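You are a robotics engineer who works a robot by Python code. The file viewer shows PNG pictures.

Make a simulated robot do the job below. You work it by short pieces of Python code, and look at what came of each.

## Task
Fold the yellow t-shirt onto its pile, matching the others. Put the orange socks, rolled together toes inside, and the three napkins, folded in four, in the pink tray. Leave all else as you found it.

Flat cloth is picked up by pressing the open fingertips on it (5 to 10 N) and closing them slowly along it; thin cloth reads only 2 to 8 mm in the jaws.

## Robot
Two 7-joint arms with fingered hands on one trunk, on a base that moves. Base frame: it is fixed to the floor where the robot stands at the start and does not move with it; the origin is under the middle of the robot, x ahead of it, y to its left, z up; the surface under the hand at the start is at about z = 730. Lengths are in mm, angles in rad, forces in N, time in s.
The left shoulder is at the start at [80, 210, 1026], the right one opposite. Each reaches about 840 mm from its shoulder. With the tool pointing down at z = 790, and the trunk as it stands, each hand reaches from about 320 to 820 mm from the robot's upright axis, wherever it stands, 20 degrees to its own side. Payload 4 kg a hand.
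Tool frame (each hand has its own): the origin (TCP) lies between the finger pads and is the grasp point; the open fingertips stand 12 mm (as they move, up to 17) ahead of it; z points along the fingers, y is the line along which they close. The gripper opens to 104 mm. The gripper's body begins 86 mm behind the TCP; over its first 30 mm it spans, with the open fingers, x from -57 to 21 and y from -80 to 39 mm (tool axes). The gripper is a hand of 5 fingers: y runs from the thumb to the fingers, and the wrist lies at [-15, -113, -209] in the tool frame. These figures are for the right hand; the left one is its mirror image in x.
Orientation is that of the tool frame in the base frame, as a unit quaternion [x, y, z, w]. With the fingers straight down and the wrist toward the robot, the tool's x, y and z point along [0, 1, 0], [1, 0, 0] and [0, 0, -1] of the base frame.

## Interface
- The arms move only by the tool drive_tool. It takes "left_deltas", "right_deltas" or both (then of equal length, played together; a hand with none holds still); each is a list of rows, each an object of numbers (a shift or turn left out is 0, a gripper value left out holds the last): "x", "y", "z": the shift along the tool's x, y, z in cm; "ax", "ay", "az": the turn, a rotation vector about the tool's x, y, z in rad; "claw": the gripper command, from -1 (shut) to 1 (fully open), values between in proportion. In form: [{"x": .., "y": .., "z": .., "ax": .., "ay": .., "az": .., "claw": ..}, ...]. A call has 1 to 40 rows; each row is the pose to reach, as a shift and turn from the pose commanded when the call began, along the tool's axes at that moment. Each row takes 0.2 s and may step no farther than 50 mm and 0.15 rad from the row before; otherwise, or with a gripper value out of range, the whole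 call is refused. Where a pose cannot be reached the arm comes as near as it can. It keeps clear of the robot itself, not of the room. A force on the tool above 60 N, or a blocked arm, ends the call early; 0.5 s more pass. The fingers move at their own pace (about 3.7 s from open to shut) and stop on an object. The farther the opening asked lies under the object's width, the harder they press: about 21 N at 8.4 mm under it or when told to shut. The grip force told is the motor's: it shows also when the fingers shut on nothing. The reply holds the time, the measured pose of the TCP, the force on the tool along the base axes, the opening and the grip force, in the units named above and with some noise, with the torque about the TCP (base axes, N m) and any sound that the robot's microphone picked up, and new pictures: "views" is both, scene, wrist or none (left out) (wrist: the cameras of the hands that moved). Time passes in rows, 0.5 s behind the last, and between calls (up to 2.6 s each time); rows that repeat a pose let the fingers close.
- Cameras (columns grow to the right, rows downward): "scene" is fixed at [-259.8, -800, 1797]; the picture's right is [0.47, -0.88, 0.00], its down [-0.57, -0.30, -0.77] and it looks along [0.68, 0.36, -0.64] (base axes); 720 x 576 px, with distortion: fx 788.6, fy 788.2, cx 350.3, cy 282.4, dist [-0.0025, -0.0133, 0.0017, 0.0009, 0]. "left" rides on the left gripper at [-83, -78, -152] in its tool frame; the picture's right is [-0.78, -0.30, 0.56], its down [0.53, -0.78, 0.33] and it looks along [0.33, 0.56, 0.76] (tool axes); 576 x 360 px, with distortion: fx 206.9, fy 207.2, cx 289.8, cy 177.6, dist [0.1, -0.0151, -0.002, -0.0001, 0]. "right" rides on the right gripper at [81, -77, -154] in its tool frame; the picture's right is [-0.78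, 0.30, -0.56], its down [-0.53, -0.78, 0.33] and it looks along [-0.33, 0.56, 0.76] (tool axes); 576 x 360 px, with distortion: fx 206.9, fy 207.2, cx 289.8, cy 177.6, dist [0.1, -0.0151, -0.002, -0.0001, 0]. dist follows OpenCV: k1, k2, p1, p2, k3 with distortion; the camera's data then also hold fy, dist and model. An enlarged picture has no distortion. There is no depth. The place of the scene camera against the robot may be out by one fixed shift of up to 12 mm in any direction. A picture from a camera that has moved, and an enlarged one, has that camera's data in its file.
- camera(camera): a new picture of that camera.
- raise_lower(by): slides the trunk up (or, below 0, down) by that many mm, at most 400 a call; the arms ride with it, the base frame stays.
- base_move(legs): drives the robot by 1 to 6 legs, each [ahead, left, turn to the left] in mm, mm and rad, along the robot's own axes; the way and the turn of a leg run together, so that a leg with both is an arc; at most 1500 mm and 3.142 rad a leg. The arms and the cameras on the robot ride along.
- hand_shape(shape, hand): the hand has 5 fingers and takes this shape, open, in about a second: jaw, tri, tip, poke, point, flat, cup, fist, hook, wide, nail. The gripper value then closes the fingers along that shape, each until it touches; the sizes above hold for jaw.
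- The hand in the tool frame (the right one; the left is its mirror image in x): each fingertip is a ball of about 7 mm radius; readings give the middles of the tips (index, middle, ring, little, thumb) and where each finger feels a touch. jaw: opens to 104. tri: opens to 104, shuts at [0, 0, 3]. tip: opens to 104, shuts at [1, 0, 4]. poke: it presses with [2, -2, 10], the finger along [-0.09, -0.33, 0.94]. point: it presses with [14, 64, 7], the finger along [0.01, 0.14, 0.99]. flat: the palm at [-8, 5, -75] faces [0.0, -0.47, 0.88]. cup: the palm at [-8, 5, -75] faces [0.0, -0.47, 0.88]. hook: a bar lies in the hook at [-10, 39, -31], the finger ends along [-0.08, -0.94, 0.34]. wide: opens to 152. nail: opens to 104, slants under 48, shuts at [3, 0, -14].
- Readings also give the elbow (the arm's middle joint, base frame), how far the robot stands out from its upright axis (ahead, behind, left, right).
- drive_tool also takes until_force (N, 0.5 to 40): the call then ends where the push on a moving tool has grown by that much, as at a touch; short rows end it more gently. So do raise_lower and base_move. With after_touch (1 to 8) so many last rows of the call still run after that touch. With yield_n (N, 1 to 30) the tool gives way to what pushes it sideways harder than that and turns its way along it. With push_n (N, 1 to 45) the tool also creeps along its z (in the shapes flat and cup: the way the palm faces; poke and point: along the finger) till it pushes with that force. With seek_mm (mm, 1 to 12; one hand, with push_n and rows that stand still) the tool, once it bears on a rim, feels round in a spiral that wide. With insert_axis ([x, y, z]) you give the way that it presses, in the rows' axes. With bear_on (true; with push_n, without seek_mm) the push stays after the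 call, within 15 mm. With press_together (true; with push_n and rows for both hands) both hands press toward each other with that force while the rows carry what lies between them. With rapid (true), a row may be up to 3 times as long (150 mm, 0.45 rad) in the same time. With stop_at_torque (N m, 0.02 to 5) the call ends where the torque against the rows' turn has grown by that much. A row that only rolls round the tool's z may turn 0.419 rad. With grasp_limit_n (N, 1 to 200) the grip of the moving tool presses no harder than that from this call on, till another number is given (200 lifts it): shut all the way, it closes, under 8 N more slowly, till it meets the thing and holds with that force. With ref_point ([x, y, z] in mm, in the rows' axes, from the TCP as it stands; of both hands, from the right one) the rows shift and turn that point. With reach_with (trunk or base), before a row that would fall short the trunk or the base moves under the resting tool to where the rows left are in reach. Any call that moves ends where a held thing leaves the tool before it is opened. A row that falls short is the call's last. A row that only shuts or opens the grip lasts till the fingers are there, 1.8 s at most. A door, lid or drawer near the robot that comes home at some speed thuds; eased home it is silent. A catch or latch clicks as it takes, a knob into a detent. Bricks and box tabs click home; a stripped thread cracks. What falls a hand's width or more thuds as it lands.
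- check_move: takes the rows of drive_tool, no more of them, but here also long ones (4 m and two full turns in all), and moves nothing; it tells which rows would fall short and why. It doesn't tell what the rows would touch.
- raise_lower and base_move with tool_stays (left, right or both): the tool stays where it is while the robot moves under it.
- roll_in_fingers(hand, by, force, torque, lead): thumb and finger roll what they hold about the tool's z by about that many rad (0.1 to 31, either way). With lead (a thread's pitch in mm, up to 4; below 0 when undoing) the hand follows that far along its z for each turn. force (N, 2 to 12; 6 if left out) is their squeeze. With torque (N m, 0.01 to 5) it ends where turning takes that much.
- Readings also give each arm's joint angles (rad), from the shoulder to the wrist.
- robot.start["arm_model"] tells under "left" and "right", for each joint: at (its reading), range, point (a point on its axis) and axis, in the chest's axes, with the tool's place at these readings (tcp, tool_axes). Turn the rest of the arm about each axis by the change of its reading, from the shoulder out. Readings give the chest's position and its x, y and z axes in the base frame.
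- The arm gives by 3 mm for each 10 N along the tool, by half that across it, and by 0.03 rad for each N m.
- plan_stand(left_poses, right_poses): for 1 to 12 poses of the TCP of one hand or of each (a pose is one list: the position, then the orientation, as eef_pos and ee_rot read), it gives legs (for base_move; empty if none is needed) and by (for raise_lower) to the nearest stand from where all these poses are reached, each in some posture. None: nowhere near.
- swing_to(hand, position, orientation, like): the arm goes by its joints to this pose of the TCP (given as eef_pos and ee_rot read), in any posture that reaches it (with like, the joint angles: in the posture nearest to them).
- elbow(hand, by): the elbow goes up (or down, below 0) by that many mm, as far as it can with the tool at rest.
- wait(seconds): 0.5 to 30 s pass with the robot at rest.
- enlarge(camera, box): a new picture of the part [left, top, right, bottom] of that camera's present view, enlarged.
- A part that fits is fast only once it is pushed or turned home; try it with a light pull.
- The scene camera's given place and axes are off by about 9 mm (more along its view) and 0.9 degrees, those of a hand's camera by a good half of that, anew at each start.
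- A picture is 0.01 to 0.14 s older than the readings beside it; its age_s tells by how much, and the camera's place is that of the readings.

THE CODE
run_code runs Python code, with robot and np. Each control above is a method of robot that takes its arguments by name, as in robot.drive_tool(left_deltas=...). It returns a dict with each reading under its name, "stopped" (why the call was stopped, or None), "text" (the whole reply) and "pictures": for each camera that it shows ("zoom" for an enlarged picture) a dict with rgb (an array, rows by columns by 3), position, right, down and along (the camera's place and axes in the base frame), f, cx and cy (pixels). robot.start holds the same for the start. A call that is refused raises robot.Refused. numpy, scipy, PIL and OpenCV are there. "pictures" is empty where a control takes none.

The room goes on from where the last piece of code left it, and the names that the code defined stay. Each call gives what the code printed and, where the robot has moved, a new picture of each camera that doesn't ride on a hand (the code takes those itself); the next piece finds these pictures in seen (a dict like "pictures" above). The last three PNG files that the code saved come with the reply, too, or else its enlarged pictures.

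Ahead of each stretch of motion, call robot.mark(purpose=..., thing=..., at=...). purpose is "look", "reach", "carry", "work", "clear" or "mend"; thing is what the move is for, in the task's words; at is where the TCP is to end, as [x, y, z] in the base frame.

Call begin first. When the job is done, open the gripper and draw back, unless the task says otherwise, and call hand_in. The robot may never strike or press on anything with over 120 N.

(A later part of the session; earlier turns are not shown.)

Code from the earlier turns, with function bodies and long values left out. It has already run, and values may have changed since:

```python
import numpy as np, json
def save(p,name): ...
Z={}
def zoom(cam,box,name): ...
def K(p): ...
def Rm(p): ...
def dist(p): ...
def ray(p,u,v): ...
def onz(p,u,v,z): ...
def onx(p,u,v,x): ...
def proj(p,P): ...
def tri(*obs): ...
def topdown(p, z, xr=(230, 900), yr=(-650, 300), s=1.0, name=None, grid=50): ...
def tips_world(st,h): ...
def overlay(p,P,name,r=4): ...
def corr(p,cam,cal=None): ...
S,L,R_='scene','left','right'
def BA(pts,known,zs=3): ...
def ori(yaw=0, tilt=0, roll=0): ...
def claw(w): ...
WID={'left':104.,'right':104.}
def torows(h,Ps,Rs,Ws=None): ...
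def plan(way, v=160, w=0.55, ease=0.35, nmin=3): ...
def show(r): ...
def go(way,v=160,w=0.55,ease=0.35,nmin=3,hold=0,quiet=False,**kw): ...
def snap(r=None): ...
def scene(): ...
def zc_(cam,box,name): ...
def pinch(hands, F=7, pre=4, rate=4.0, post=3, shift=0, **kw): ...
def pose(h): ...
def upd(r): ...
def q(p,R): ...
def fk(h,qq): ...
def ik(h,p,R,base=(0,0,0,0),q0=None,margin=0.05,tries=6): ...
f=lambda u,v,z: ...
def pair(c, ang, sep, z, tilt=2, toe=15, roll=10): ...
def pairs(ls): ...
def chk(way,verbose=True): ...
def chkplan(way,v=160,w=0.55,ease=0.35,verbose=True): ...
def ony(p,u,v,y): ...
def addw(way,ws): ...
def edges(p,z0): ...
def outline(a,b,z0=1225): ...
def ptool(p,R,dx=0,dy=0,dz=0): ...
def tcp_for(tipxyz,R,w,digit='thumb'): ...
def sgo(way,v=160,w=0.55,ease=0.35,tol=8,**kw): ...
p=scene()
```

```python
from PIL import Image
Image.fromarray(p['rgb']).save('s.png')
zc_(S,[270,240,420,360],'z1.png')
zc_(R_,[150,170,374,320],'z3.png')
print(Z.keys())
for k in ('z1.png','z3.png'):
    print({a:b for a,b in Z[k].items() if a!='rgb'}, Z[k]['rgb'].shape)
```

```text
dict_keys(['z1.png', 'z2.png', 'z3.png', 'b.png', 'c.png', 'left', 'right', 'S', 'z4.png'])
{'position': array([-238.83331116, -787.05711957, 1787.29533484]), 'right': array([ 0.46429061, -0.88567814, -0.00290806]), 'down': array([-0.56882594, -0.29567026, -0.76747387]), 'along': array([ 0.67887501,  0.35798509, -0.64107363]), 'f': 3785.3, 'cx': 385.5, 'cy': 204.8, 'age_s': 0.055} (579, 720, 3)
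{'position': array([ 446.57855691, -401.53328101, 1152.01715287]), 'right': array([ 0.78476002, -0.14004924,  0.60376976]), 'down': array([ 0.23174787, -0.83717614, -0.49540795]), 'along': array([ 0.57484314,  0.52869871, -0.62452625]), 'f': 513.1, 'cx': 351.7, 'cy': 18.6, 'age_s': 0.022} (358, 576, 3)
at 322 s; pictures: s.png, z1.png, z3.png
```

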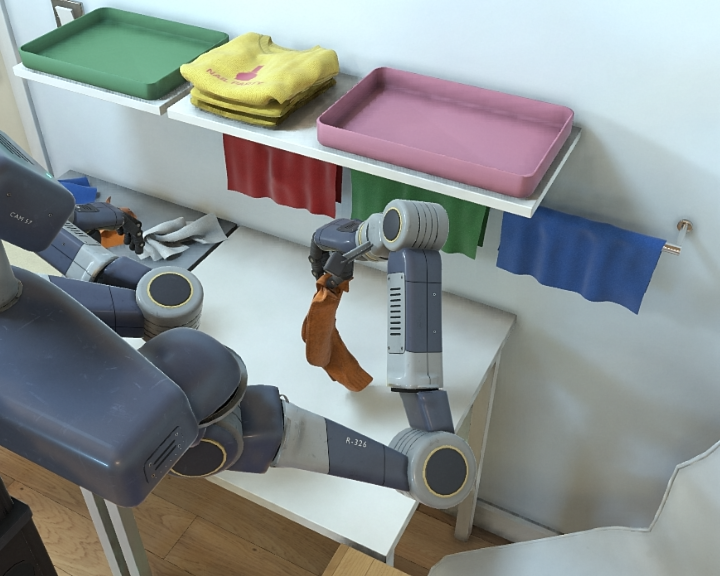

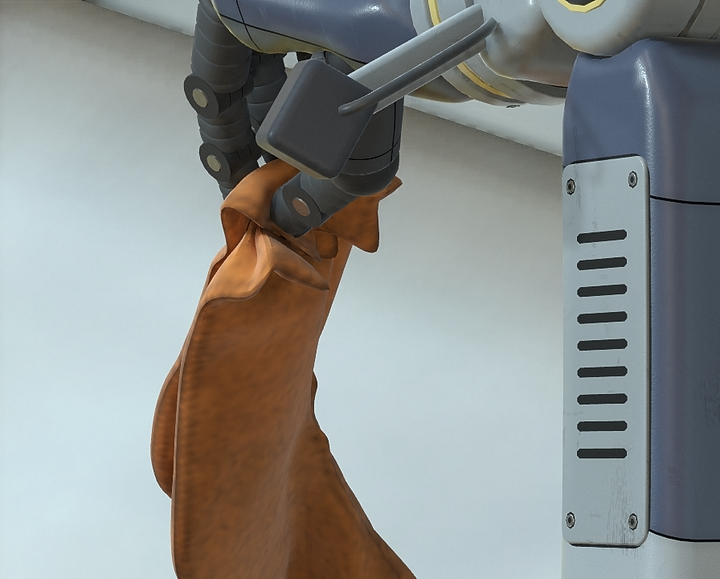

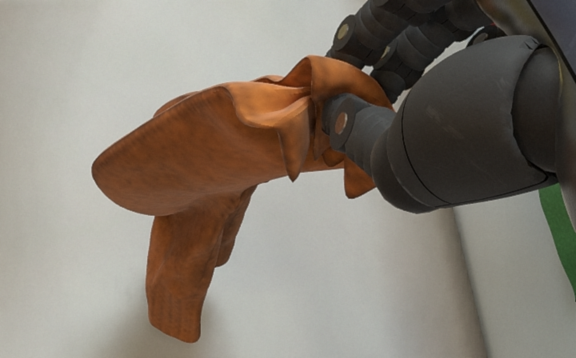

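```python
zc_(S,[270,290,420,410],'z1.png')
zc_(L,[450,0,576,79],'z2.png')
```

```text
at 322 s; pictures: z1.png, z2.png
```

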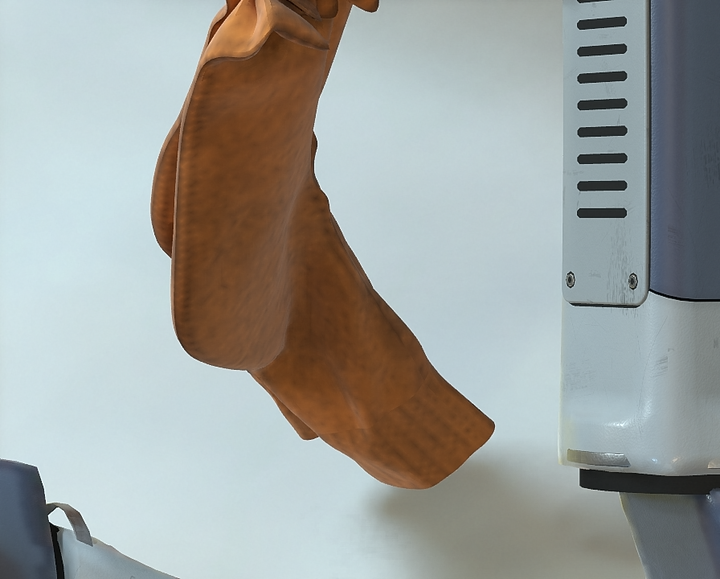

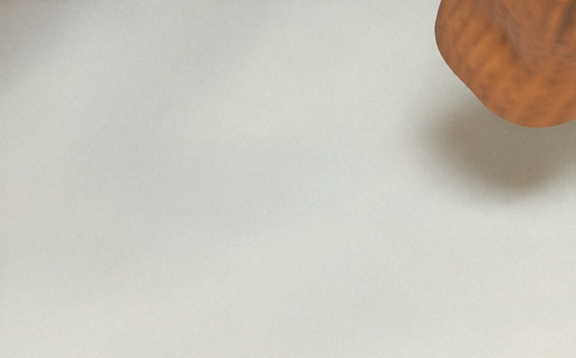

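```python
a,b,c=Z['z1.png'],Z['z3.png'],Z['z2.png']
print(tri((a,495,428),(b,198,340)))
print(tri((a,428,488),(b,152,322)))
print(tri((a,495,428),(b,152,322)))
print(tri((a,428,488),(b,198,340)))
print('heel',tri((a,185,345),(b,95,175)))
print('2nd cuff',tri((a,308,439),(b,225,264)))
import inspect
print(robot.start.keys())
```

```text
(array([ 602.3, -386.8,  794.2]), [0.2, 0.2])
(array([ 577.9, -372.9,  779.5]), [0.2, 0.2])
(array([ 571.5, -387.1,  820.3]), [13.4, 13.4])
(array([ 603.1, -375.4,  764.7]), [15.0, 15.0])
heel (array([ 508.3, -317.6,  888.8]), [0.0, 0.0])
2nd cuff (array([ 629.9, -319.5,  739.8]), [22.7, 22.7])
dict_keys(['stopped', 'text', 'clock', 'left_eef_pos', 'left_ee_rot', 'left_ft_force', 'left_ft_torque', 'left_gripper_width', 'left_finger_force', 'left_shape', 'left_fingertips', 'left_joint angles', 'left_elbow', 'right_eef_pos', 'right_ee_rot', 'right_ft_force', 'right_ft_torque', 'right_gripper_width', 'right_finger_force', 'right_shape', 'right_fingertips', 'right_joint angles', 'right_elbow', 'trunk travel left (down, up)', 'robot x, y, heading', 'stands out', 'chest position', 'chest axes', 'pictures', 'arm_model'])
at 322 s; pictures: none, as the robot has not moved
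```

```python
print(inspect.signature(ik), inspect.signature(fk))
am=robot.start['arm_model']['right']
print(am if not isinstance(am,dict) else {k:(v if k!='joints' else [(j['range']) for j in v]) for k,v in am.items()})
r=robot.camera(camera='right')
print(r.keys())
print(r['text'][:1500])
print(ik('right',np.array([620,-200,765.]),ori(70,0),base=(109,-150,0,80)))
```

```text
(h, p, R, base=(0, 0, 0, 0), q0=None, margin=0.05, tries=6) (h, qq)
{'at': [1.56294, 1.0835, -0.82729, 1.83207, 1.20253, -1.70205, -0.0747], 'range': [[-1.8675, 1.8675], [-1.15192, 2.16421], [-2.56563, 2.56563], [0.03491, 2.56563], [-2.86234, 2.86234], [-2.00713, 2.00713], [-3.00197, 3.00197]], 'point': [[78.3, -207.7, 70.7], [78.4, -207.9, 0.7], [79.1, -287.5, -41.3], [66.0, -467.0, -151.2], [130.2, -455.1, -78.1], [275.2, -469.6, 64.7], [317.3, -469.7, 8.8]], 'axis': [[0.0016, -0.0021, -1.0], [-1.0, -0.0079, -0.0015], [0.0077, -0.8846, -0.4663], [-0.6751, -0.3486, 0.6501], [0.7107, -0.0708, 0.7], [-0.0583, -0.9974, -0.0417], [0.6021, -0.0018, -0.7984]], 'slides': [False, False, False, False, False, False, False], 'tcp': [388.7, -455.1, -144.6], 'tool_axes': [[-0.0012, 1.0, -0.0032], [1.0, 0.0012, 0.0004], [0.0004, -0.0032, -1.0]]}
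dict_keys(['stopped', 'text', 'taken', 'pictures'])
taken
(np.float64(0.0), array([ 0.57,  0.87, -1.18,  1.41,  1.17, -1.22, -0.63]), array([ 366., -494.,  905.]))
at 322 s; pictures: none, as the robot has not moved
```

```python
np.set_printoptions(precision=2,suppress=True,linewidth=160)
q0=np.array([0.44,1.0,-1.29,1.55,0.97,-1.24,0.02])
for pos in ([620,-200,765.],):
  for yaw in (0,20,40,60,80,100,120):
    print('yaw',yaw)
    q=q0
    for tilt in (0,-15,-30,-45,None,0,20,35,50):
        if tilt is None: q=q0; continue
        e,q_,el=ik('right',np.array(pos),ori(yaw,tilt),base=(109,-150,0,80),q0=q,tries=1)
        q=q_
        print('   ',tilt,round(float(e),1),q_,el)
```

```text
yaw 0
    0 0.0 [ 0.44  0.74 -1.28  1.67  0.21 -1.46  0.94] [ 360. -460.  881.]
    -15 0.0 [ 0.32  0.87 -1.13  1.47  0.5  -1.58  0.84] [ 394. -445.  904.]
    -30 0.0 [ 0.2   0.98 -1.02  1.2   0.72 -1.68  0.73] [ 422. -423.  929.]
    -45 0.0 [ 0.06  1.09 -0.94  0.84  0.88 -1.77  0.59] [ 446. -390.  956.]
    0 0.0 [ 0.44  0.74 -1.28  1.67  0.21 -1.46  0.94] [ 360. -460.  881.]
    20 0.0 [ 0.65  0.61 -1.61  1.79 -0.27 -1.26  1.15] [ 312. -479.  859.]
    35 0.0 [ 0.79  0.59 -1.89  1.76 -0.68 -1.17  1.45] [ 296. -494.  860.]
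    50 0.0 [ 0.8   0.61 -2.08  1.63 -1.06 -1.24  1.8 ] [ 300. -498.  864.]
yaw 20
    0 0.0 [ 0.57  0.76 -1.31  1.68  0.43 -1.27  0.55] [ 348. -484.  884.]
    -15 0.0 [ 0.39  0.92 -1.2   1.46  0.67 -1.46  0.51] [ 397. -463.  917.]
    -30 0.0 [ 0.22  1.04 -1.12  1.17  0.86 -1.61  0.43] [ 432. -430.  946.]
    -45 0.0 [ 0.03  1.16 -1.07  0.78  0.98 -1.72  0.29] [ 458. -382.  976.]
    0 0.0 [ 0.57  0.76 -1.31  1.68  0.43 -1.27  0.55] [ 348. -484.  884.]
    20 0.0 [ 0.92  0.51 -1.59  1.82  0.05 -0.89  0.57] [ 261. -488.  844.]
    35 0.0 [ 1.33  0.39 -1.96  1.8  -0.33 -0.51  0.74] [ 199. -481.  831.]
    50 0.0 [ 1.32  0.54 -2.17  1.68 -1.38 -0.5   1.88] [ 212. -520.  853.]
yaw 40
    0 0.0 [ 0.64  0.84 -1.34  1.62  0.76 -1.13  0.12] [ 353. -506.  902.]
    -15 0.0 [ 0.43  1.   -1.28  1.42  0.9  -1.35  0.16] [ 406. -480.  939.]
    -30 0.0 [ 0.23  1.12 -1.25  1.15  1.02 -1.53  0.12] [ 444. -437.  969.]
    -45 0.0 [ 0.    1.22 -1.24  0.77  1.1  -1.67  0.02] [ 467. -378.  995.]
    0 0.0 [ 0.64  0.84 -1.34  1.62  0.76 -1.13  0.12] [ 353. -506.  902.]
    20 0.0 [ 0.98  0.6  -1.52  1.74  0.69 -0.75 -0.09] [ 264. -510.  857.]
    35 0.0 [ 1.27  0.53 -1.77  1.71  0.94 -0.37 -0.45] [ 215. -511.  848.]
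    50 0.0 [ 1.77  0.2  -1.96  1.58  1.77 -0.51 -1.61] [ 156. -421.  812.]
yaw 60
    0 0.0 [ 0.63  0.9  -1.3   1.49  1.09 -1.12 -0.37] [ 364. -510.  915.]
    -15 0.0 [ 0.43  1.05 -1.31  1.35  1.1  -1.31 -0.24] [ 414. -483.  952.]
    -30 0.0 [ 0.22  1.17 -1.33  1.13  1.13 -1.48 -0.2 ] [ 451. -438.  984.]
    -45 0.0 [-0.    1.25 -1.36  0.82  1.16 -1.64 -0.25] [ 471. -376. 1007.]
    0 0.0 [ 0.63  0.9  -1.3   1.49  1.09 -1.12 -0.37] [ 364. -510.  915.]
    20 0.0 [ 0.87  0.64 -1.29  1.55  1.24 -0.92 -0.76] [ 286. -504.  861.]
    35 0.0 [ 0.98  0.43 -1.21  1.49  1.5  -0.9  -1.2 ] [ 239. -468.  830.]
    50 0.0 [ 0.98  0.29 -1.08  1.35  1.82 -0.98 -1.62] [ 217. -433.  815.]
yaw 80
    0 0.0 [ 0.54  0.93 -1.19  1.32  1.32 -1.26 -0.83] [ 381. -495.  919.]
    -15 0.0 [ 0.39  1.06 -1.25  1.26  1.22 -1.37 -0.65] [ 420. -473.  954.]
    -30 0.0 [ 0.21  1.17 -1.32  1.12  1.17 -1.5  -0.55] [ 452. -433.  983.]
    -45 0.0 [ 0.    1.24 -1.39  0.91  1.14 -1.63 -0.51] [ 470. -379. 1005.]
    0 0.0 [ 0.54  0.93 -1.19  1.32  1.32 -1.26 -0.83] [ 381. -495.  919.]
    20 0.0 [ 0.66  0.73 -1.07  1.29  1.52 -1.2  -1.18] [ 329. -491.  876.]
    35 0.0 [ 0.68  0.61 -0.96  1.19  1.73 -1.24 -1.46] [ 304. -474.  853.]
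    50 0.0 [ 0.63  0.55 -0.84  1.01  1.96 -1.34 -1.72] [ 296. -457.  842.]
yaw 100
    0 0.0 [ 0.44  1.05 -1.22  1.12  1.56 -1.37 -1.22] [ 411. -484.  949.]
    -15 0.0 [ 0.34  1.14 -1.32  1.15  1.41 -1.4  -1.02] [ 436. -468.  976.]
    -30 0.0 [ 0.21  1.22 -1.41  1.12  1.29 -1.47 -0.86] [ 459. -435. 1001.]
    -45 0.0 [ 0.04  1.28 -1.51  1.02  1.2  -1.57 -0.76] [ 473. -390. 1018.]
    0 0.0 [ 0.44  1.05 -1.22  1.12  1.56 -1.37 -1.22] [ 411. -484.  949.]
    20 0.0 [ 0.49  0.92 -1.08  0.97  1.77 -1.43 -1.51] [ 386. -483.  917.]
    35 0.0 [ 0.45  0.87 -0.96  0.78  1.95 -1.53 -1.72] [ 379. -470.  902.]
    50 0.0 [ 0.35  0.86 -0.84  0.48  2.12 -1.69 -1.93] [ 388. -447.  900.]
yaw 120
    0 0.0 [ 0.31  1.14 -1.25  0.9   1.69 -1.54 -1.59] [ 439. -457.  974.]
    -15 0.0 [ 0.28  1.19 -1.35  1.05  1.52 -1.49 -1.38] [ 449. -454.  991.]
    -30 0.0 [ 0.21  1.25 -1.46  1.13  1.35 -1.49 -1.19] [ 461. -436. 1008.]
    -45 0.0 [ 0.09  1.29 -1.57  1.15  1.2  -1.53 -1.02] [ 473. -405. 1022.]
    0 0.0 [ 0.31  1.14 -1.25  0.9   1.69 -1.54 -1.59] [ 439. -457.  974.]
    20 0.0 [ 0.24  1.1  -1.1   0.57  1.89 -1.7  -1.86] [ 439. -439.  961.]
    35 1.3 [ 0.07  1.15 -0.98  0.08  2.02 -1.9  -2.12] [ 454. -394.  971.]
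    50 25.0 [ 0.12  1.07 -0.96  0.08  2.17 -1.96 -2.13] [ 442. -405.  952.]
at 322 s; pictures: none, as the robot has not moved
```

```python
robot.mark(purpose='work',thing='orange socks',at=[622,-105,785])
way={'right':[(np.array([566,-310,965.]),ori(69,12)),(np.array([595,-205,868.]),ori(71,15)),(np.array([622,-105,785.]),ori(73,20))]}
r=sgo(way,v=130)
snap()
zc_(R_,[150,120,406,280],'z3.png')
zc_(L,[330,0,576,154],'z2.png')
```

```text
t=325.3 stopped=None
 left p=[520.3, 60.0, 950.4] F=[0.0, -1.2, -2.1] w=53.5 f=0.0 elbow=[373.0, -174.0, 1051.0]
 right p=[623.8, -105.5, 784.6] F=[-1.6, -0.2, 0.1] w=4.8 f=21.1 elbow=[355.0, -465.0, 876.0]
at 325 s; pictures: scene, r.png, z3.png, z2.png
```

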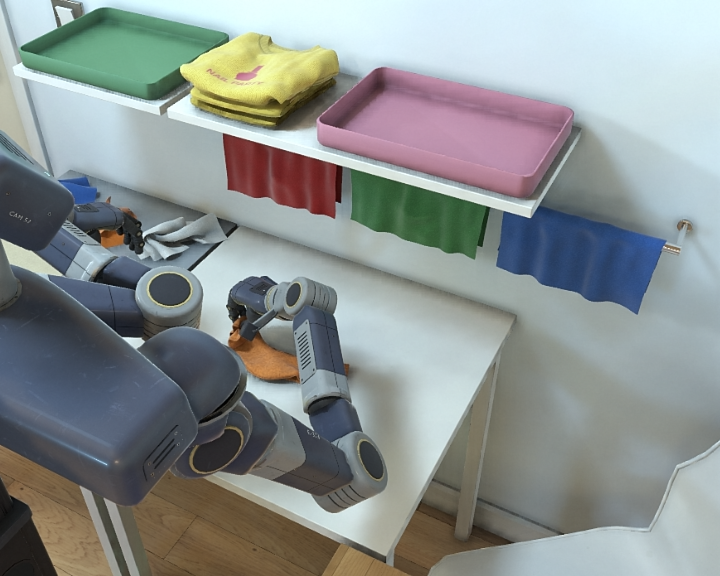

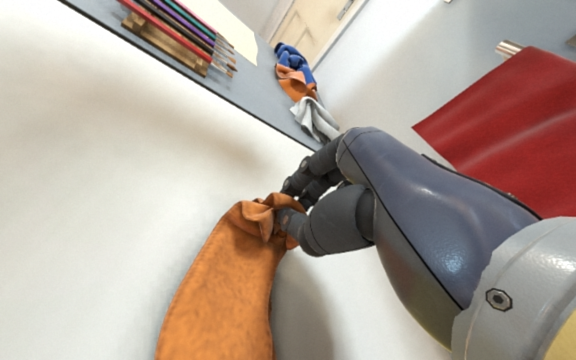

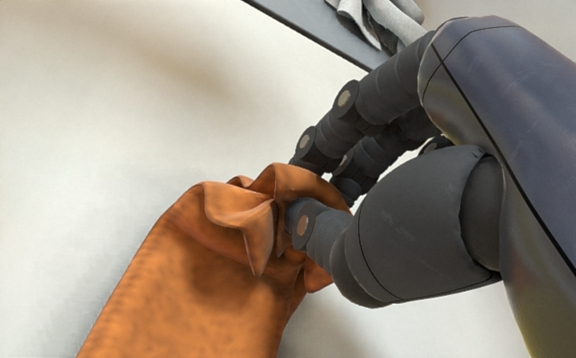

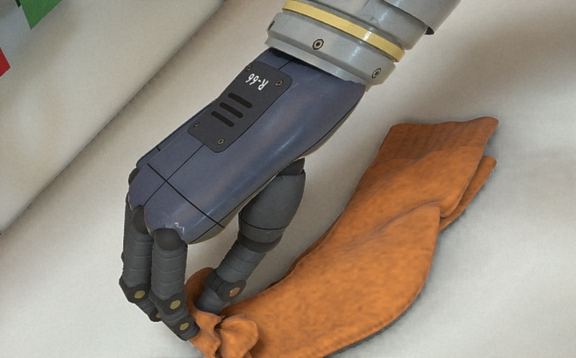

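```python
topdown(Z['left'],735,xr=(480,740),yr=(-420,-40),s=2.2,name='b.png',grid=20)
topdown(Z['right'],735,xr=(480,740),yr=(-420,-40),s=2.2,name='c.png',grid=20)
zc_(L,[340,90,470,171],'z2.png')
```

```text
at 325 s; pictures: b.png, c.png, z2.png
```

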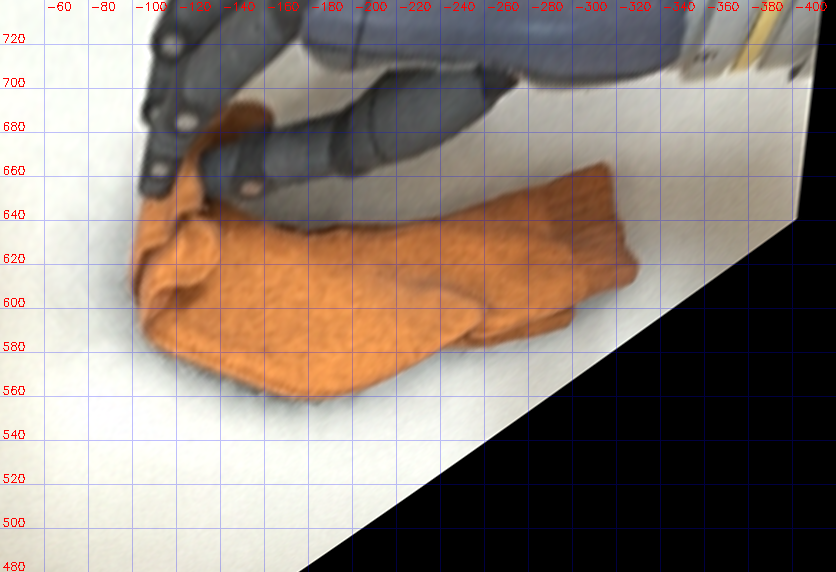

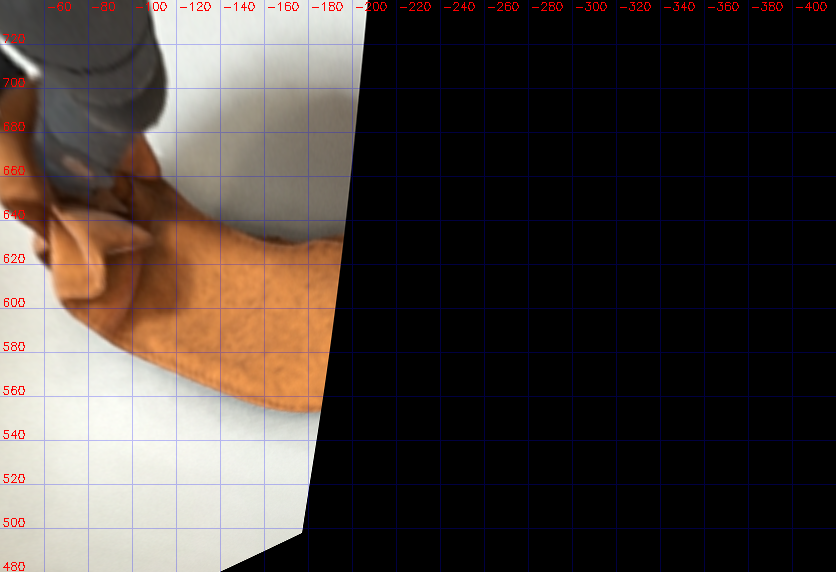

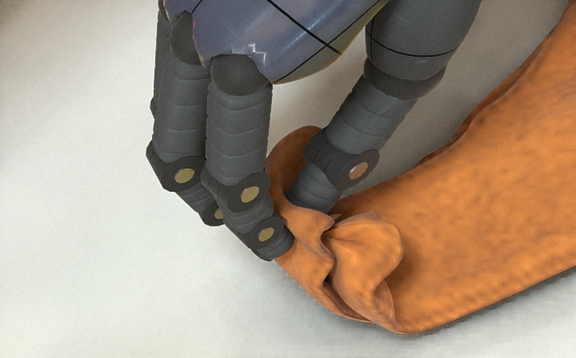

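```python
robot.mark(purpose='work',thing='orange socks',at=[612,-141,753])
way={'right':[(np.array([622,-112,758.]),ori(73,21)),(np.array([612,-141,753.]),ori(74,23))]}
r=sgo(way,v=60)
snap()
zc_(R_,[200,150,360,250],'z3.png')
zc_(L,[350,70,480,151],'z2.png')
```

```text
t=327.1 stopped=None
 left p=[520.4, 59.9, 950.4] F=[-0.1, -1.5, -2.2] w=53.5 f=0.0 elbow=[373.0, -174.0, 1051.0]
 right p=[612.4, -140.9, 752.5] F=[-1.0, 0.1, 1.8] w=4.8 f=21.1 elbow=[315.0, -469.0, 854.0]
at 327 s; pictures: scene, r.png, z3.png, z2.png
```

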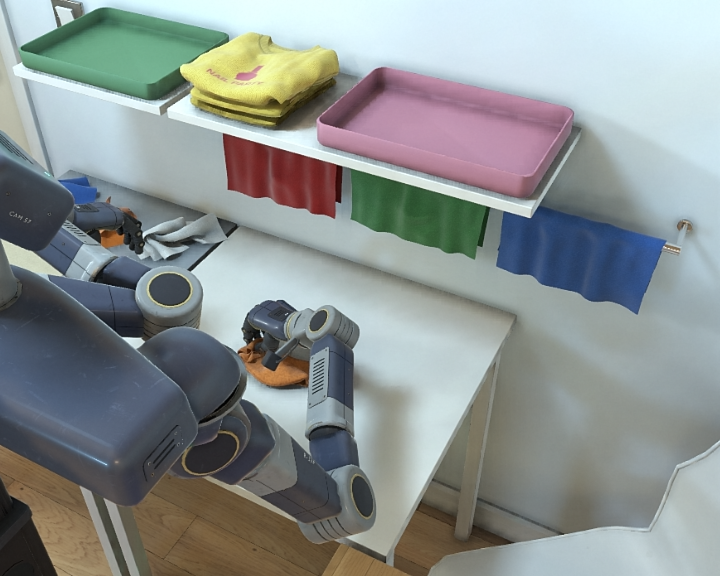

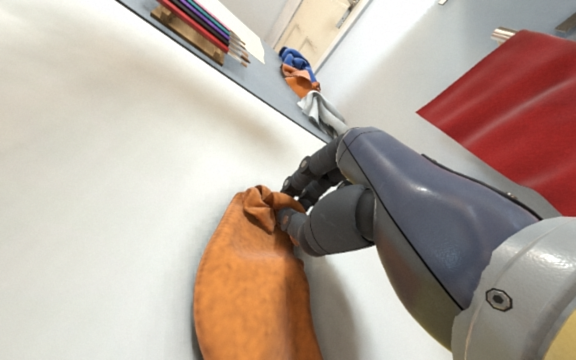

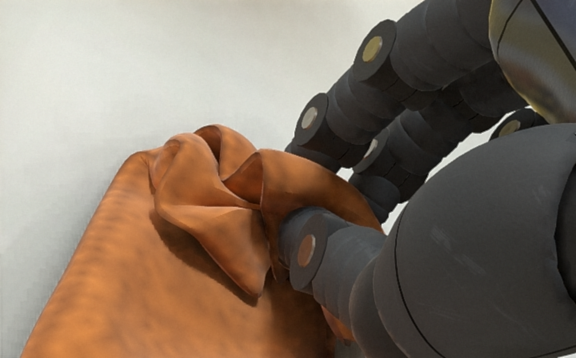

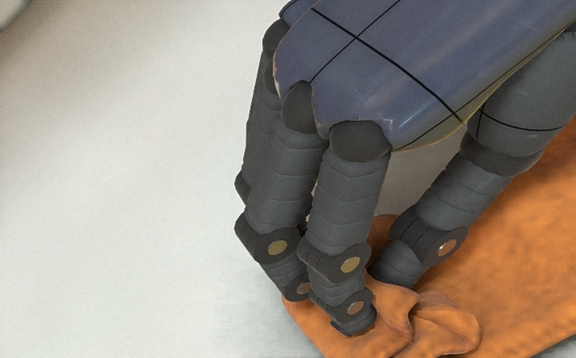

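```python
topdown(Z['left'],738,xr=(480,740),yr=(-420,-40),s=2.2,name='b.png',grid=20)
topdown(Z['right'],738,xr=(480,740),yr=(-420,-40),s=2.2,name='c.png',grid=20)
zc_(L,[370,100,500,181],'z2.png')
```

```text
at 327 s; pictures: b.png, c.png, z2.png
```

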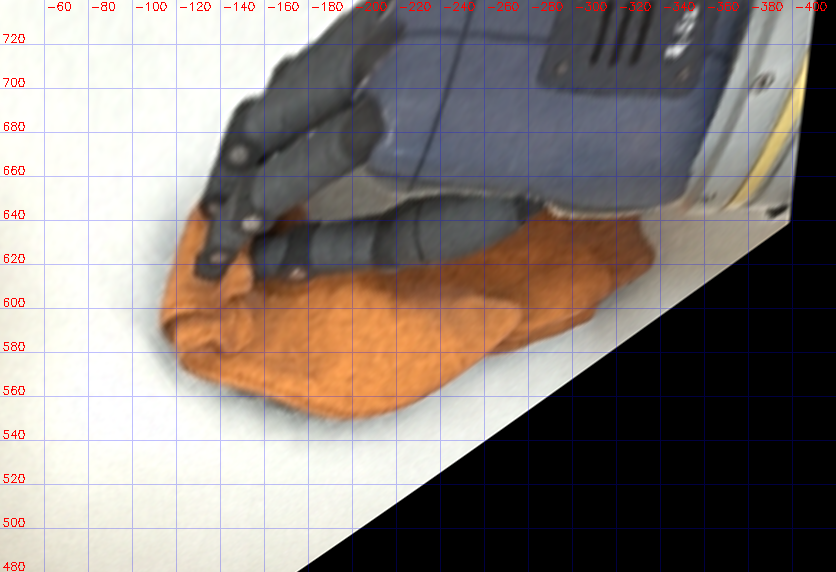

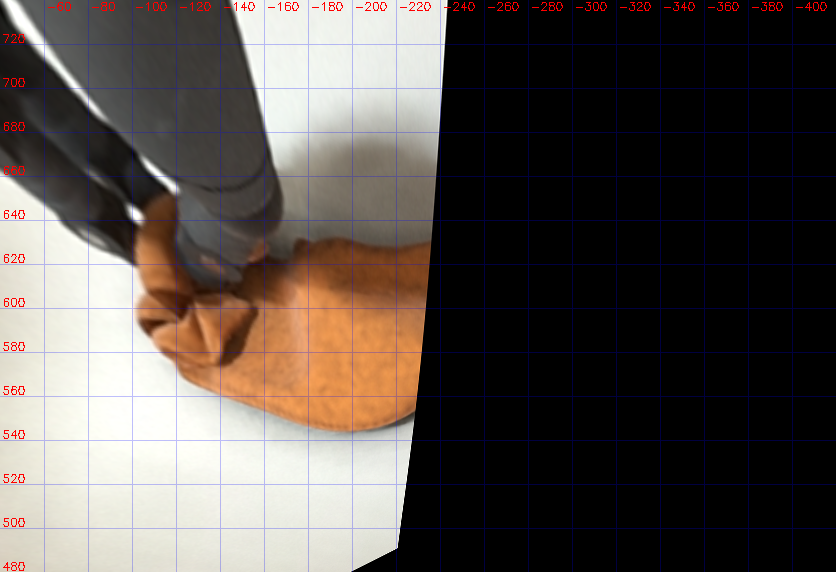

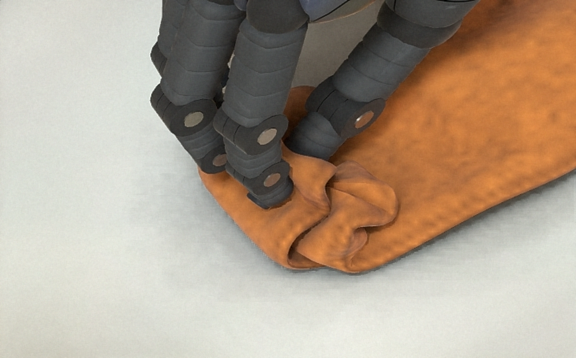

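```python
zc_(S,[220,310,340,406],'z1.png')
```

```text
at 327 s; pictures: z1.png
```

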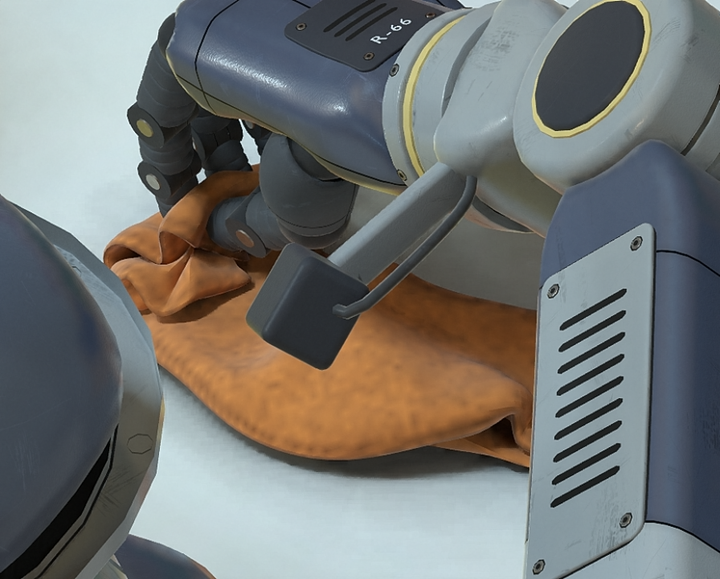

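```python
from scipy.spatial.transform import Rotation as Rot
I=Rot.identity()
for w in (0,5,10,20,30,40,50,60,80,104):
    print(w,-np.array(tcp_for(np.zeros(3),I,w,'thumb')),-np.array(tcp_for(np.zeros(3),I,w,'f')))
print(r['right_fingertips'])
print(r['text'])
import dis
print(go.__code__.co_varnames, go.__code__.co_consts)
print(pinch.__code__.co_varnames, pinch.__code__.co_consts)
```

```text
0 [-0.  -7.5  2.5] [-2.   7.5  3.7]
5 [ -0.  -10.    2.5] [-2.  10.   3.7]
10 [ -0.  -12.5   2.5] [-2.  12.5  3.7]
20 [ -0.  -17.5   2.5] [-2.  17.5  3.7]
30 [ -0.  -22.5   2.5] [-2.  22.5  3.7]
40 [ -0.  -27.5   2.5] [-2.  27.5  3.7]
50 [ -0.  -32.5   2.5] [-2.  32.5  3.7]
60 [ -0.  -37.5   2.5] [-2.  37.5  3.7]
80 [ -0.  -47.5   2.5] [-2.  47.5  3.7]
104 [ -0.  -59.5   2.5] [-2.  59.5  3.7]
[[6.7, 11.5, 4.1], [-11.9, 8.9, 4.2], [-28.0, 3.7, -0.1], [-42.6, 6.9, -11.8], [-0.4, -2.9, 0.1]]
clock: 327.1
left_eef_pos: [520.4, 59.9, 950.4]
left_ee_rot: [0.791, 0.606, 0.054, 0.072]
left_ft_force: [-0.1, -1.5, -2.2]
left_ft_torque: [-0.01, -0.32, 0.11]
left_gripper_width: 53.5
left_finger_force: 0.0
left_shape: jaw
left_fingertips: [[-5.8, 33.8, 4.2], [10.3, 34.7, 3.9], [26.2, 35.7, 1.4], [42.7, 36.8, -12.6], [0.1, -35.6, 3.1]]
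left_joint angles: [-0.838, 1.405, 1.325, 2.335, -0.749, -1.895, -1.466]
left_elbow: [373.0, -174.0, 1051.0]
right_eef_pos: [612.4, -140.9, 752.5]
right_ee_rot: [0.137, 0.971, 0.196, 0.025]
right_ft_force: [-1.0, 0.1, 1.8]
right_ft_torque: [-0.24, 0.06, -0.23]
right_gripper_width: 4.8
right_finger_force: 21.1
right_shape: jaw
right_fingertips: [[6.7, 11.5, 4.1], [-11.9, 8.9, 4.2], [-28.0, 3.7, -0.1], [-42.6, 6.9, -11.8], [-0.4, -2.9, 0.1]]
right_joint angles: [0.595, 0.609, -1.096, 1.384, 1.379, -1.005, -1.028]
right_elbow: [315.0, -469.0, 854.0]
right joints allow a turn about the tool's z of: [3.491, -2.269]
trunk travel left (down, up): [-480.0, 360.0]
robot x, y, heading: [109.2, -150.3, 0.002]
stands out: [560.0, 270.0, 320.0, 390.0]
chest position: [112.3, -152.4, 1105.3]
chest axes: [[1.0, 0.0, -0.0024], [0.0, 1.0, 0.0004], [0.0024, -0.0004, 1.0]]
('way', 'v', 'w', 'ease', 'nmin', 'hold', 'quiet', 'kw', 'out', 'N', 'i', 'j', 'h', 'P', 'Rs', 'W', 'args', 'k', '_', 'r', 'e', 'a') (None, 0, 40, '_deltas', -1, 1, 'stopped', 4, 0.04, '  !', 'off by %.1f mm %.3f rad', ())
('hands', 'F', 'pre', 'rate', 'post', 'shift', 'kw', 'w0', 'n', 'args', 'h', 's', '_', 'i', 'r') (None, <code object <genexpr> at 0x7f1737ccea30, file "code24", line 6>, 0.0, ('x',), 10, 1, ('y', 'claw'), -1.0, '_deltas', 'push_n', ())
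at 327 s; pictures: none, as the robot has not moved
```

```python
def seq(h,Ls,**kw):
    p0,R0=pose(h); rows=[]
    for p_,R1,w_ in Ls:
        d=R0.inv().apply(np.array(p_,float)-p0)/10; a=(R0.inv()*R1).as_rotvec()
        row=dict(x=float(d[0]),y=float(d[1]),z=float(d[2]),ax=float(a[0]),ay=float(a[1]),az=float(a[2]))
        if w_ is not None: row['claw']=float(claw(w_)); WID[h]=float(w_)
        rows.append(row)
    r=robot.drive_tool(**{h+'_deltas':rows},**kw); upd(r); show(r); return r
def keys(K):
    # K: list of (n_rows, thumb xyz, yaw, tilt, w) ; first entry is the start
    out=[]
    for a,b in zip(K[:-1],K[1:]):
        for i in range(1,b[0]+1):
            t=i/b[0]
            th=np.array(a[1],float)*(1-t)+np.array(b[1],float)*t
            yaw,tilt,w=[a[k]*(1-t)+b[k]*t for k in (2,3,4)]
            Rr=ori(yaw,tilt); out.append((np.array(tcp_for(th,Rr,max(w,0),'thumb')),Rr,w))
    return out
print(claw(0),claw(52),claw(104))
P0,R0=pose('right'); th0=P0+R0.apply([0,-7.5,2.5]); print(th0)
T=np.array([616,-130,743.5])
K=[(0,th0,74,23,0),(2,[613.5,-140,754],74,22,0),(2,[616,-130,751],74,21,0),(2,T,74,20,0),(1,T,74,20,0),(8,T,74,18,40),(4,T,74,-4,46),(1,T,74,-4,46)]
Ls=keys(K)
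for p_,R1,w_ in Ls: print(p_,round(w_,1),p_+R1.apply([-2,w_/2+7.5,3.7]))
```

```text
-1.0 0.0 1.0
[ 610.73 -146.61  747.29]
[ 613.76 -137.56  755.83] 0.0 [ 617.99 -130.09  755.28]
[ 615.16 -134.22  759.13] 0.0 [ 619.38 -126.75  758.51]
[ 616.42 -129.17  757.57] 0.0 [ 620.64 -121.71  756.88]
[ 617.68 -124.13  756.02] 0.0 [ 621.9  -116.68  755.26]
[ 617.7  -124.09  752.22] 0.0 [ 621.91 -116.64  751.38]
[ 617.71 -124.05  748.41] 0.0 [ 621.92 -116.61  747.5 ]
[ 617.71 -124.05  748.41] 0.0 [ 621.92 -116.61  747.5 ]
[ 618.36 -121.76  749.23] 5.0 [ 623.22 -112.07  749.13]
[ 619.02 -119.48  750.03] 10.0 [ 624.53 -107.51  750.71]
[ 619.68 -117.18  750.81] 15.0 [ 625.84 -102.95  752.26]
[ 620.34 -114.88  751.56] 20.0 [627.15 -98.36 753.76]
[ 621.   -112.57  752.3 ] 25.0 [628.47 -93.77 755.22]
[ 621.66 -110.25  753.01] 30.0 [629.79 -89.16 756.64]
[ 622.33 -107.93  753.7 ] 35.0 [631.11 -84.54 758.02]
[ 623.   -105.6   754.38] 40.0 [632.44 -79.91 759.35]
[ 623.45 -104.01  752.06] 41.5 [633.2  -77.28 754.56]
[ 623.85 -102.62  749.52] 43.0 [633.83 -75.07 749.38]
[ 624.18 -101.48  746.78] 44.5 [634.33 -73.35 743.86]
[ 624.43 -100.59  743.87] 46.0 [634.67 -72.14 738.05]
[ 624.43 -100.59  743.87] 46.0 [634.67 -72.14 738.05]
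at 327 s; pictures: none, as the robot has not moved
```

```python
robot.mark(purpose='work',thing='orange socks',at=[624,-101,744])
r=seq('right',Ls)
print(r['right_fingertips'])
snap()
zc_(R_,[200,130,376,240],'z3.png')
zc_(L,[350,100,480,181],'z2.png')
zc_(S,[215,300,335,396],'z1.png')
```

```text
t=331.6 stopped=None
 left p=[520.1, 60.0, 950.5] F=[0.4, -1.5, -2.0] w=53.5 f=0.0 elbow=[372.0, -174.0, 1051.0]
 right p=[624.4, -101.3, 745.1] F=[-2.7, 1.2, 5.1] w=48.0 f=0.1 elbow=[423.0, -431.0, 929.0]
[[5.9, 30.4, 4.2], [-10.6, 30.5, 4.6], [-28.6, 30.9, -0.2], [-42.9, 32.9, -11.2], [-0.2, -32.6, 2.4]]
at 332 s; pictures: scene, z3.png, z2.png, z1.png
```

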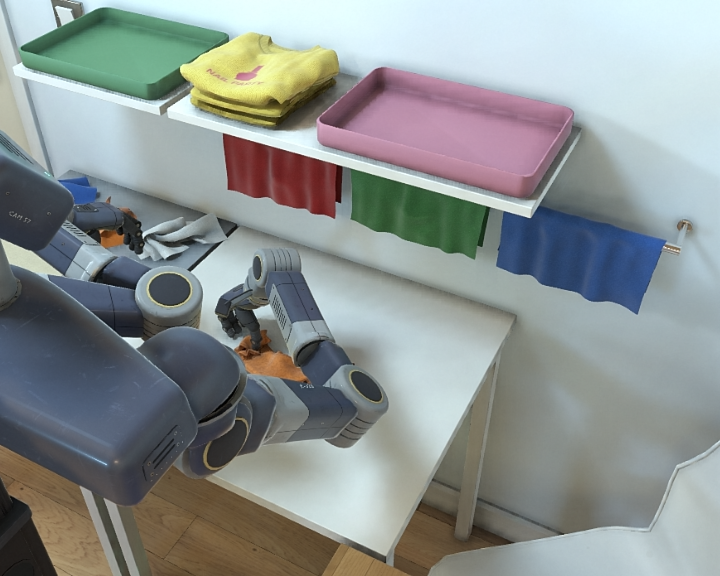

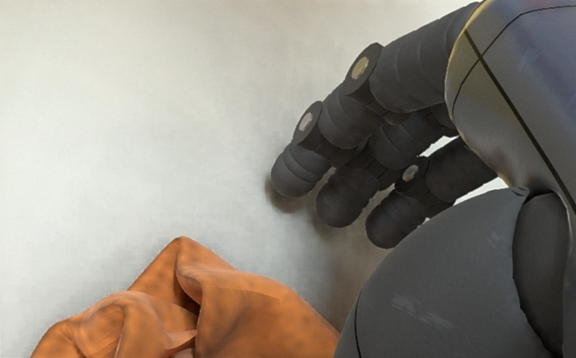

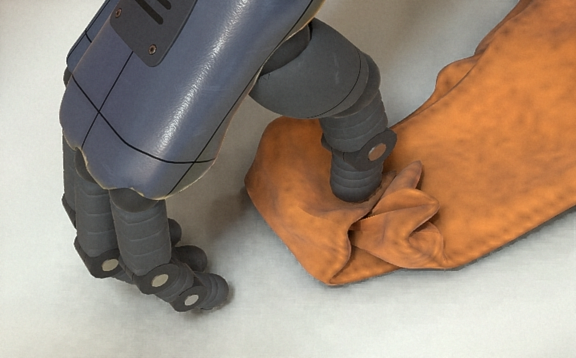

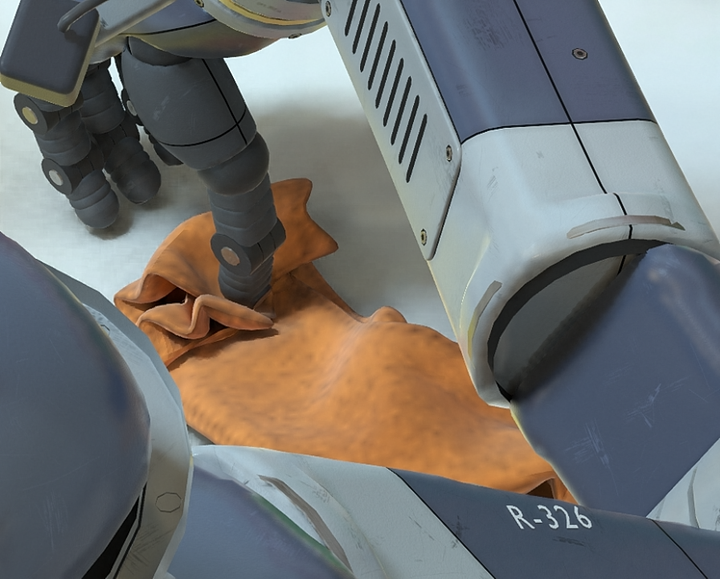

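```python
topdown(Z['left'],738,xr=(530,700),yr=(-300,-50),s=3.2,name='b.png',grid=20)
topdown(Z['right'],738,xr=(530,700),yr=(-300,-50),s=3.2,name='c.png',grid=20)
zc_(R_,[180,190,356,300],'z3.png')
```

```text
at 332 s; pictures: b.png, c.png, z3.png
```

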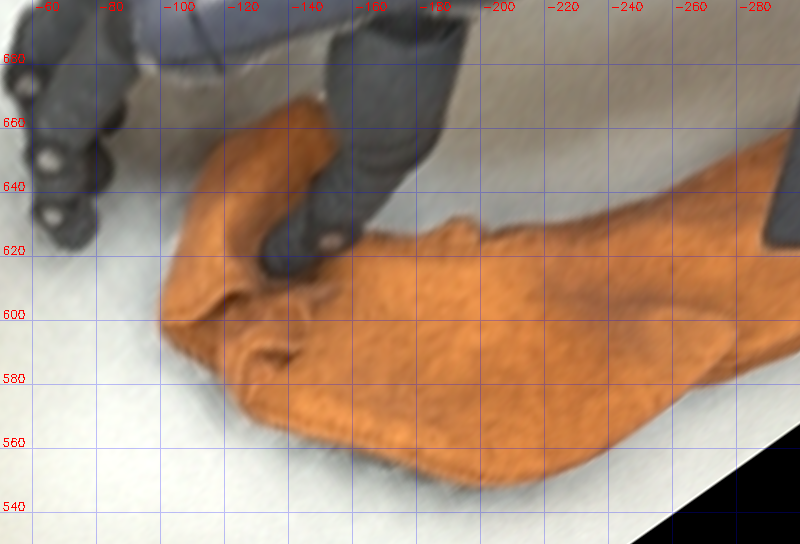

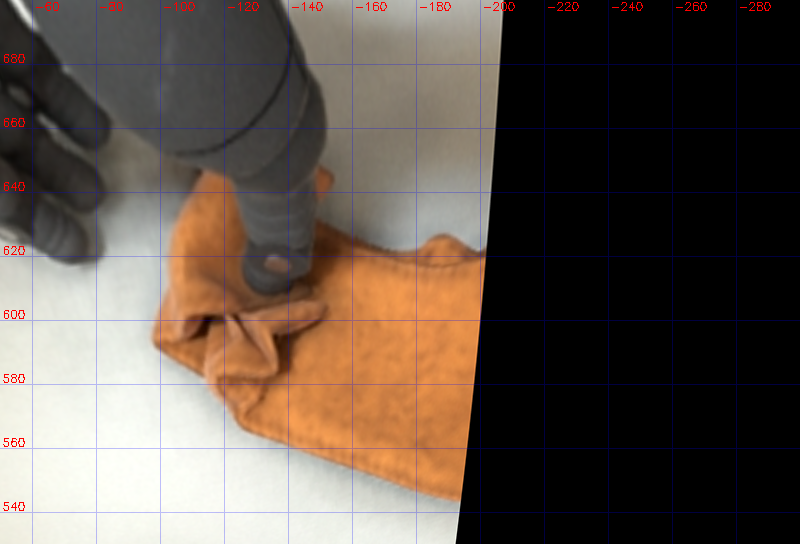

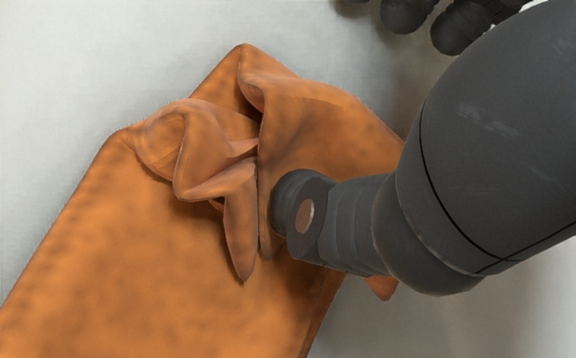

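```python
P0,R0=pose('right'); th0=P0+R0.apply([0,-30.5,2.5]); print(th0)
T=th0.copy()
K=[(0,T,74,-4,46),(4,T,74,-6,28),(4,T+[0,0,0.5],74,-11,10),(2,T+[0.5,2,1],74,-13,0),(3,T+[0.5,2,1],74,-13,0)]
Ls=keys(K)
robot.mark(purpose='work',thing='orange socks',at=[float(v) for v in Ls[-1][0]])
r=seq('right',Ls)
print(r['right_fingertips'])
snap()
zc_(R_,[200,150,360,250],'z3.png')
zc_(L,[350,100,480,181],'z2.png')
zc_(S,[215,300,335,396],'z1.png')
```

```text
[ 616.15 -130.77  742.58]
t=335.4 stopped=None
 left p=[520.2, 60.2, 950.4] F=[0.2, -1.6, -2.0] w=53.5 f=0.1 elbow=[372.0, -174.0, 1051.0]
 right p=[618.7, -120.6, 746.2] F=[0.5, 0.8, 3.9] w=4.2 f=20.6 elbow=[434.0, -427.0, 943.0]
[[6.6, 10.2, 3.9], [-11.8, 9.4, 3.5], [-28.5, 4.8, 0.3], [-43.5, 5.7, -12.2], [1.6, -4.9, 0.9]]
at 336 s; pictures: scene, z3.png, z2.png, z1.png
```

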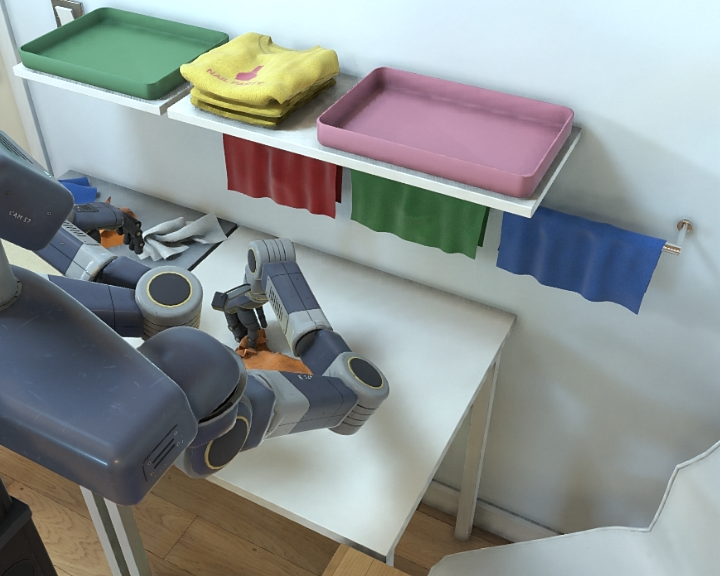

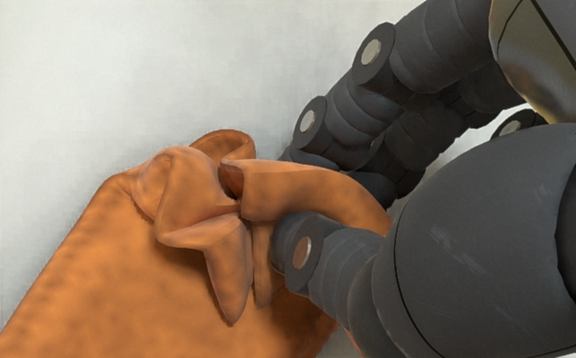

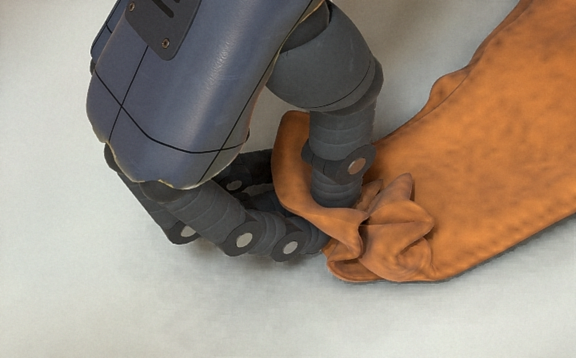

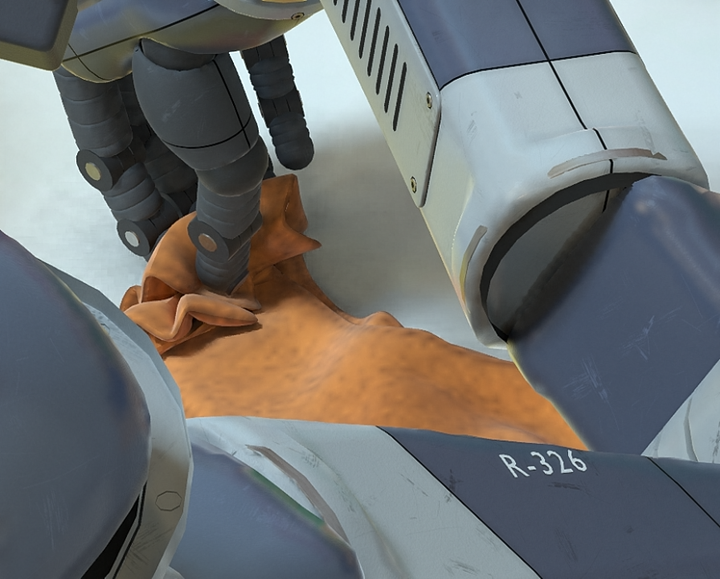

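```python
robot.mark(purpose='work',thing='orange socks',at=[595,-188,760])
way={'right':[(np.array([616,-127,765.]),ori(74,0)),(np.array([608,-149,779.]),ori(75,18)),(np.array([599,-175,773.]),ori(76,35)),(np.array([595,-188,761.]),ori(77,42))]}
r=sgo(way,v=60,w=0.5)
snap()
zc_(R_,[190,150,366,260],'z3.png')
zc_(L,[370,60,500,141],'z2.png')
zc_(S,[225,310,345,406],'z1.png')
```

```text
t=338.4 stopped=None
 left p=[520.2, 59.8, 950.5] F=[0.2, -1.3, -2.0] w=53.5 f=0.2 elbow=[372.0, -174.0, 1051.0]
 right p=[595.2, -188.9, 760.3] F=[-0.1, 1.0, 0.2] w=2.2 f=21.2 elbow=[261.0, -458.0, 830.0]
at 338 s; pictures: scene, z3.png, z2.png, z1.png
```

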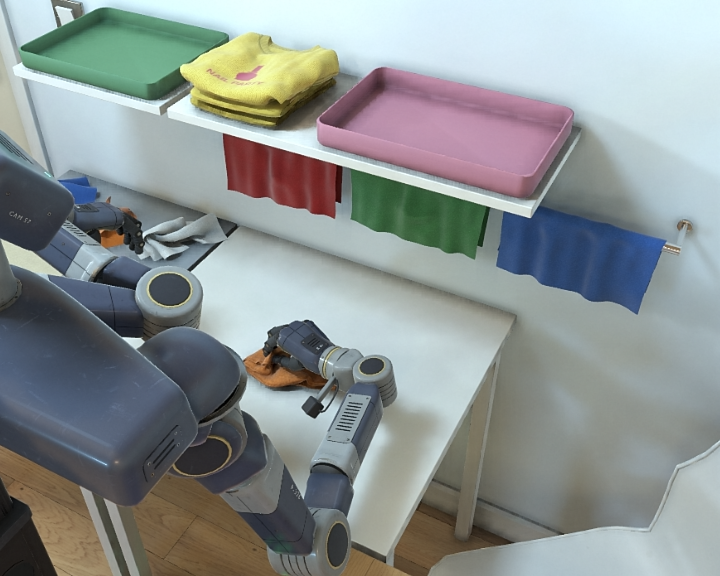

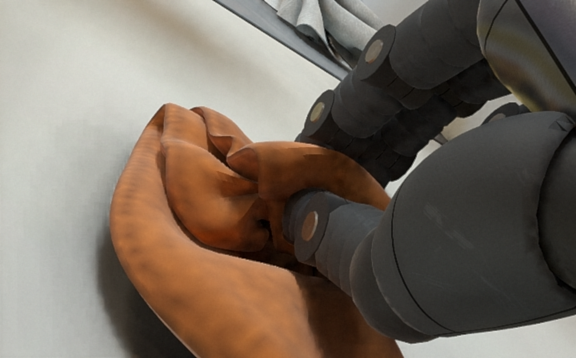

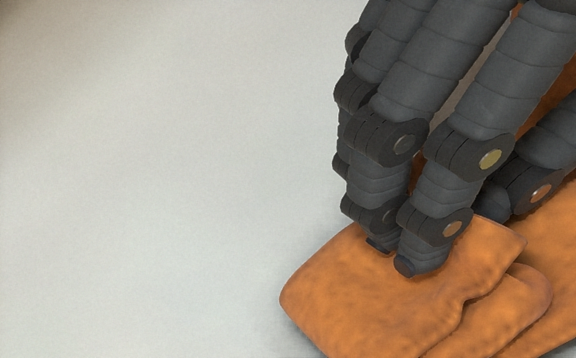

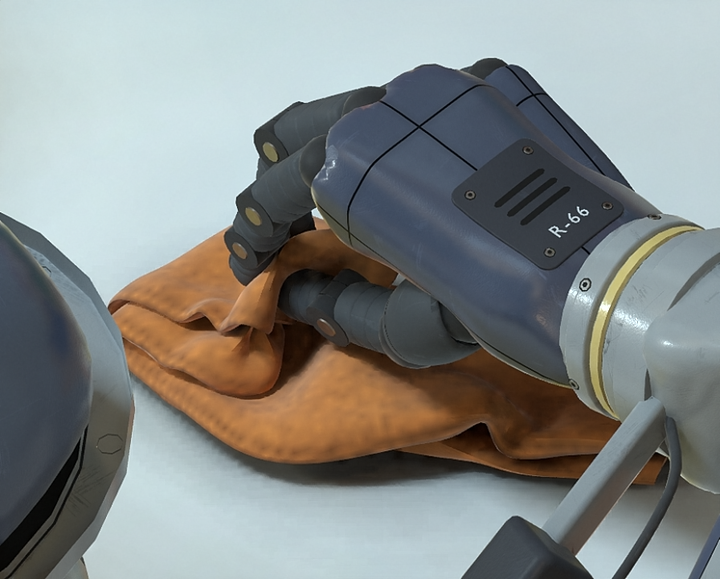

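```python
topdown(Z['left'],742,xr=(520,690),yr=(-360,-110),s=3.2,name='b.png',grid=20)
topdown(corr(seen['scene'],S),742,xr=(520,690),yr=(-360,-110),s=3.2,name='c.png',grid=20)
zc_(L,[400,60,540,147],'z2.png')
print(r['right_fingertips'])
```

```text
[[6.4, 11.5, 5.0], [-10.7, 9.9, 4.4], [-27.1, 2.8, 0.0], [-43.4, 4.1, -12.2], [1.3, -2.8, 0.9]]
at 338 s; pictures: b.png, c.png, z2.png
```

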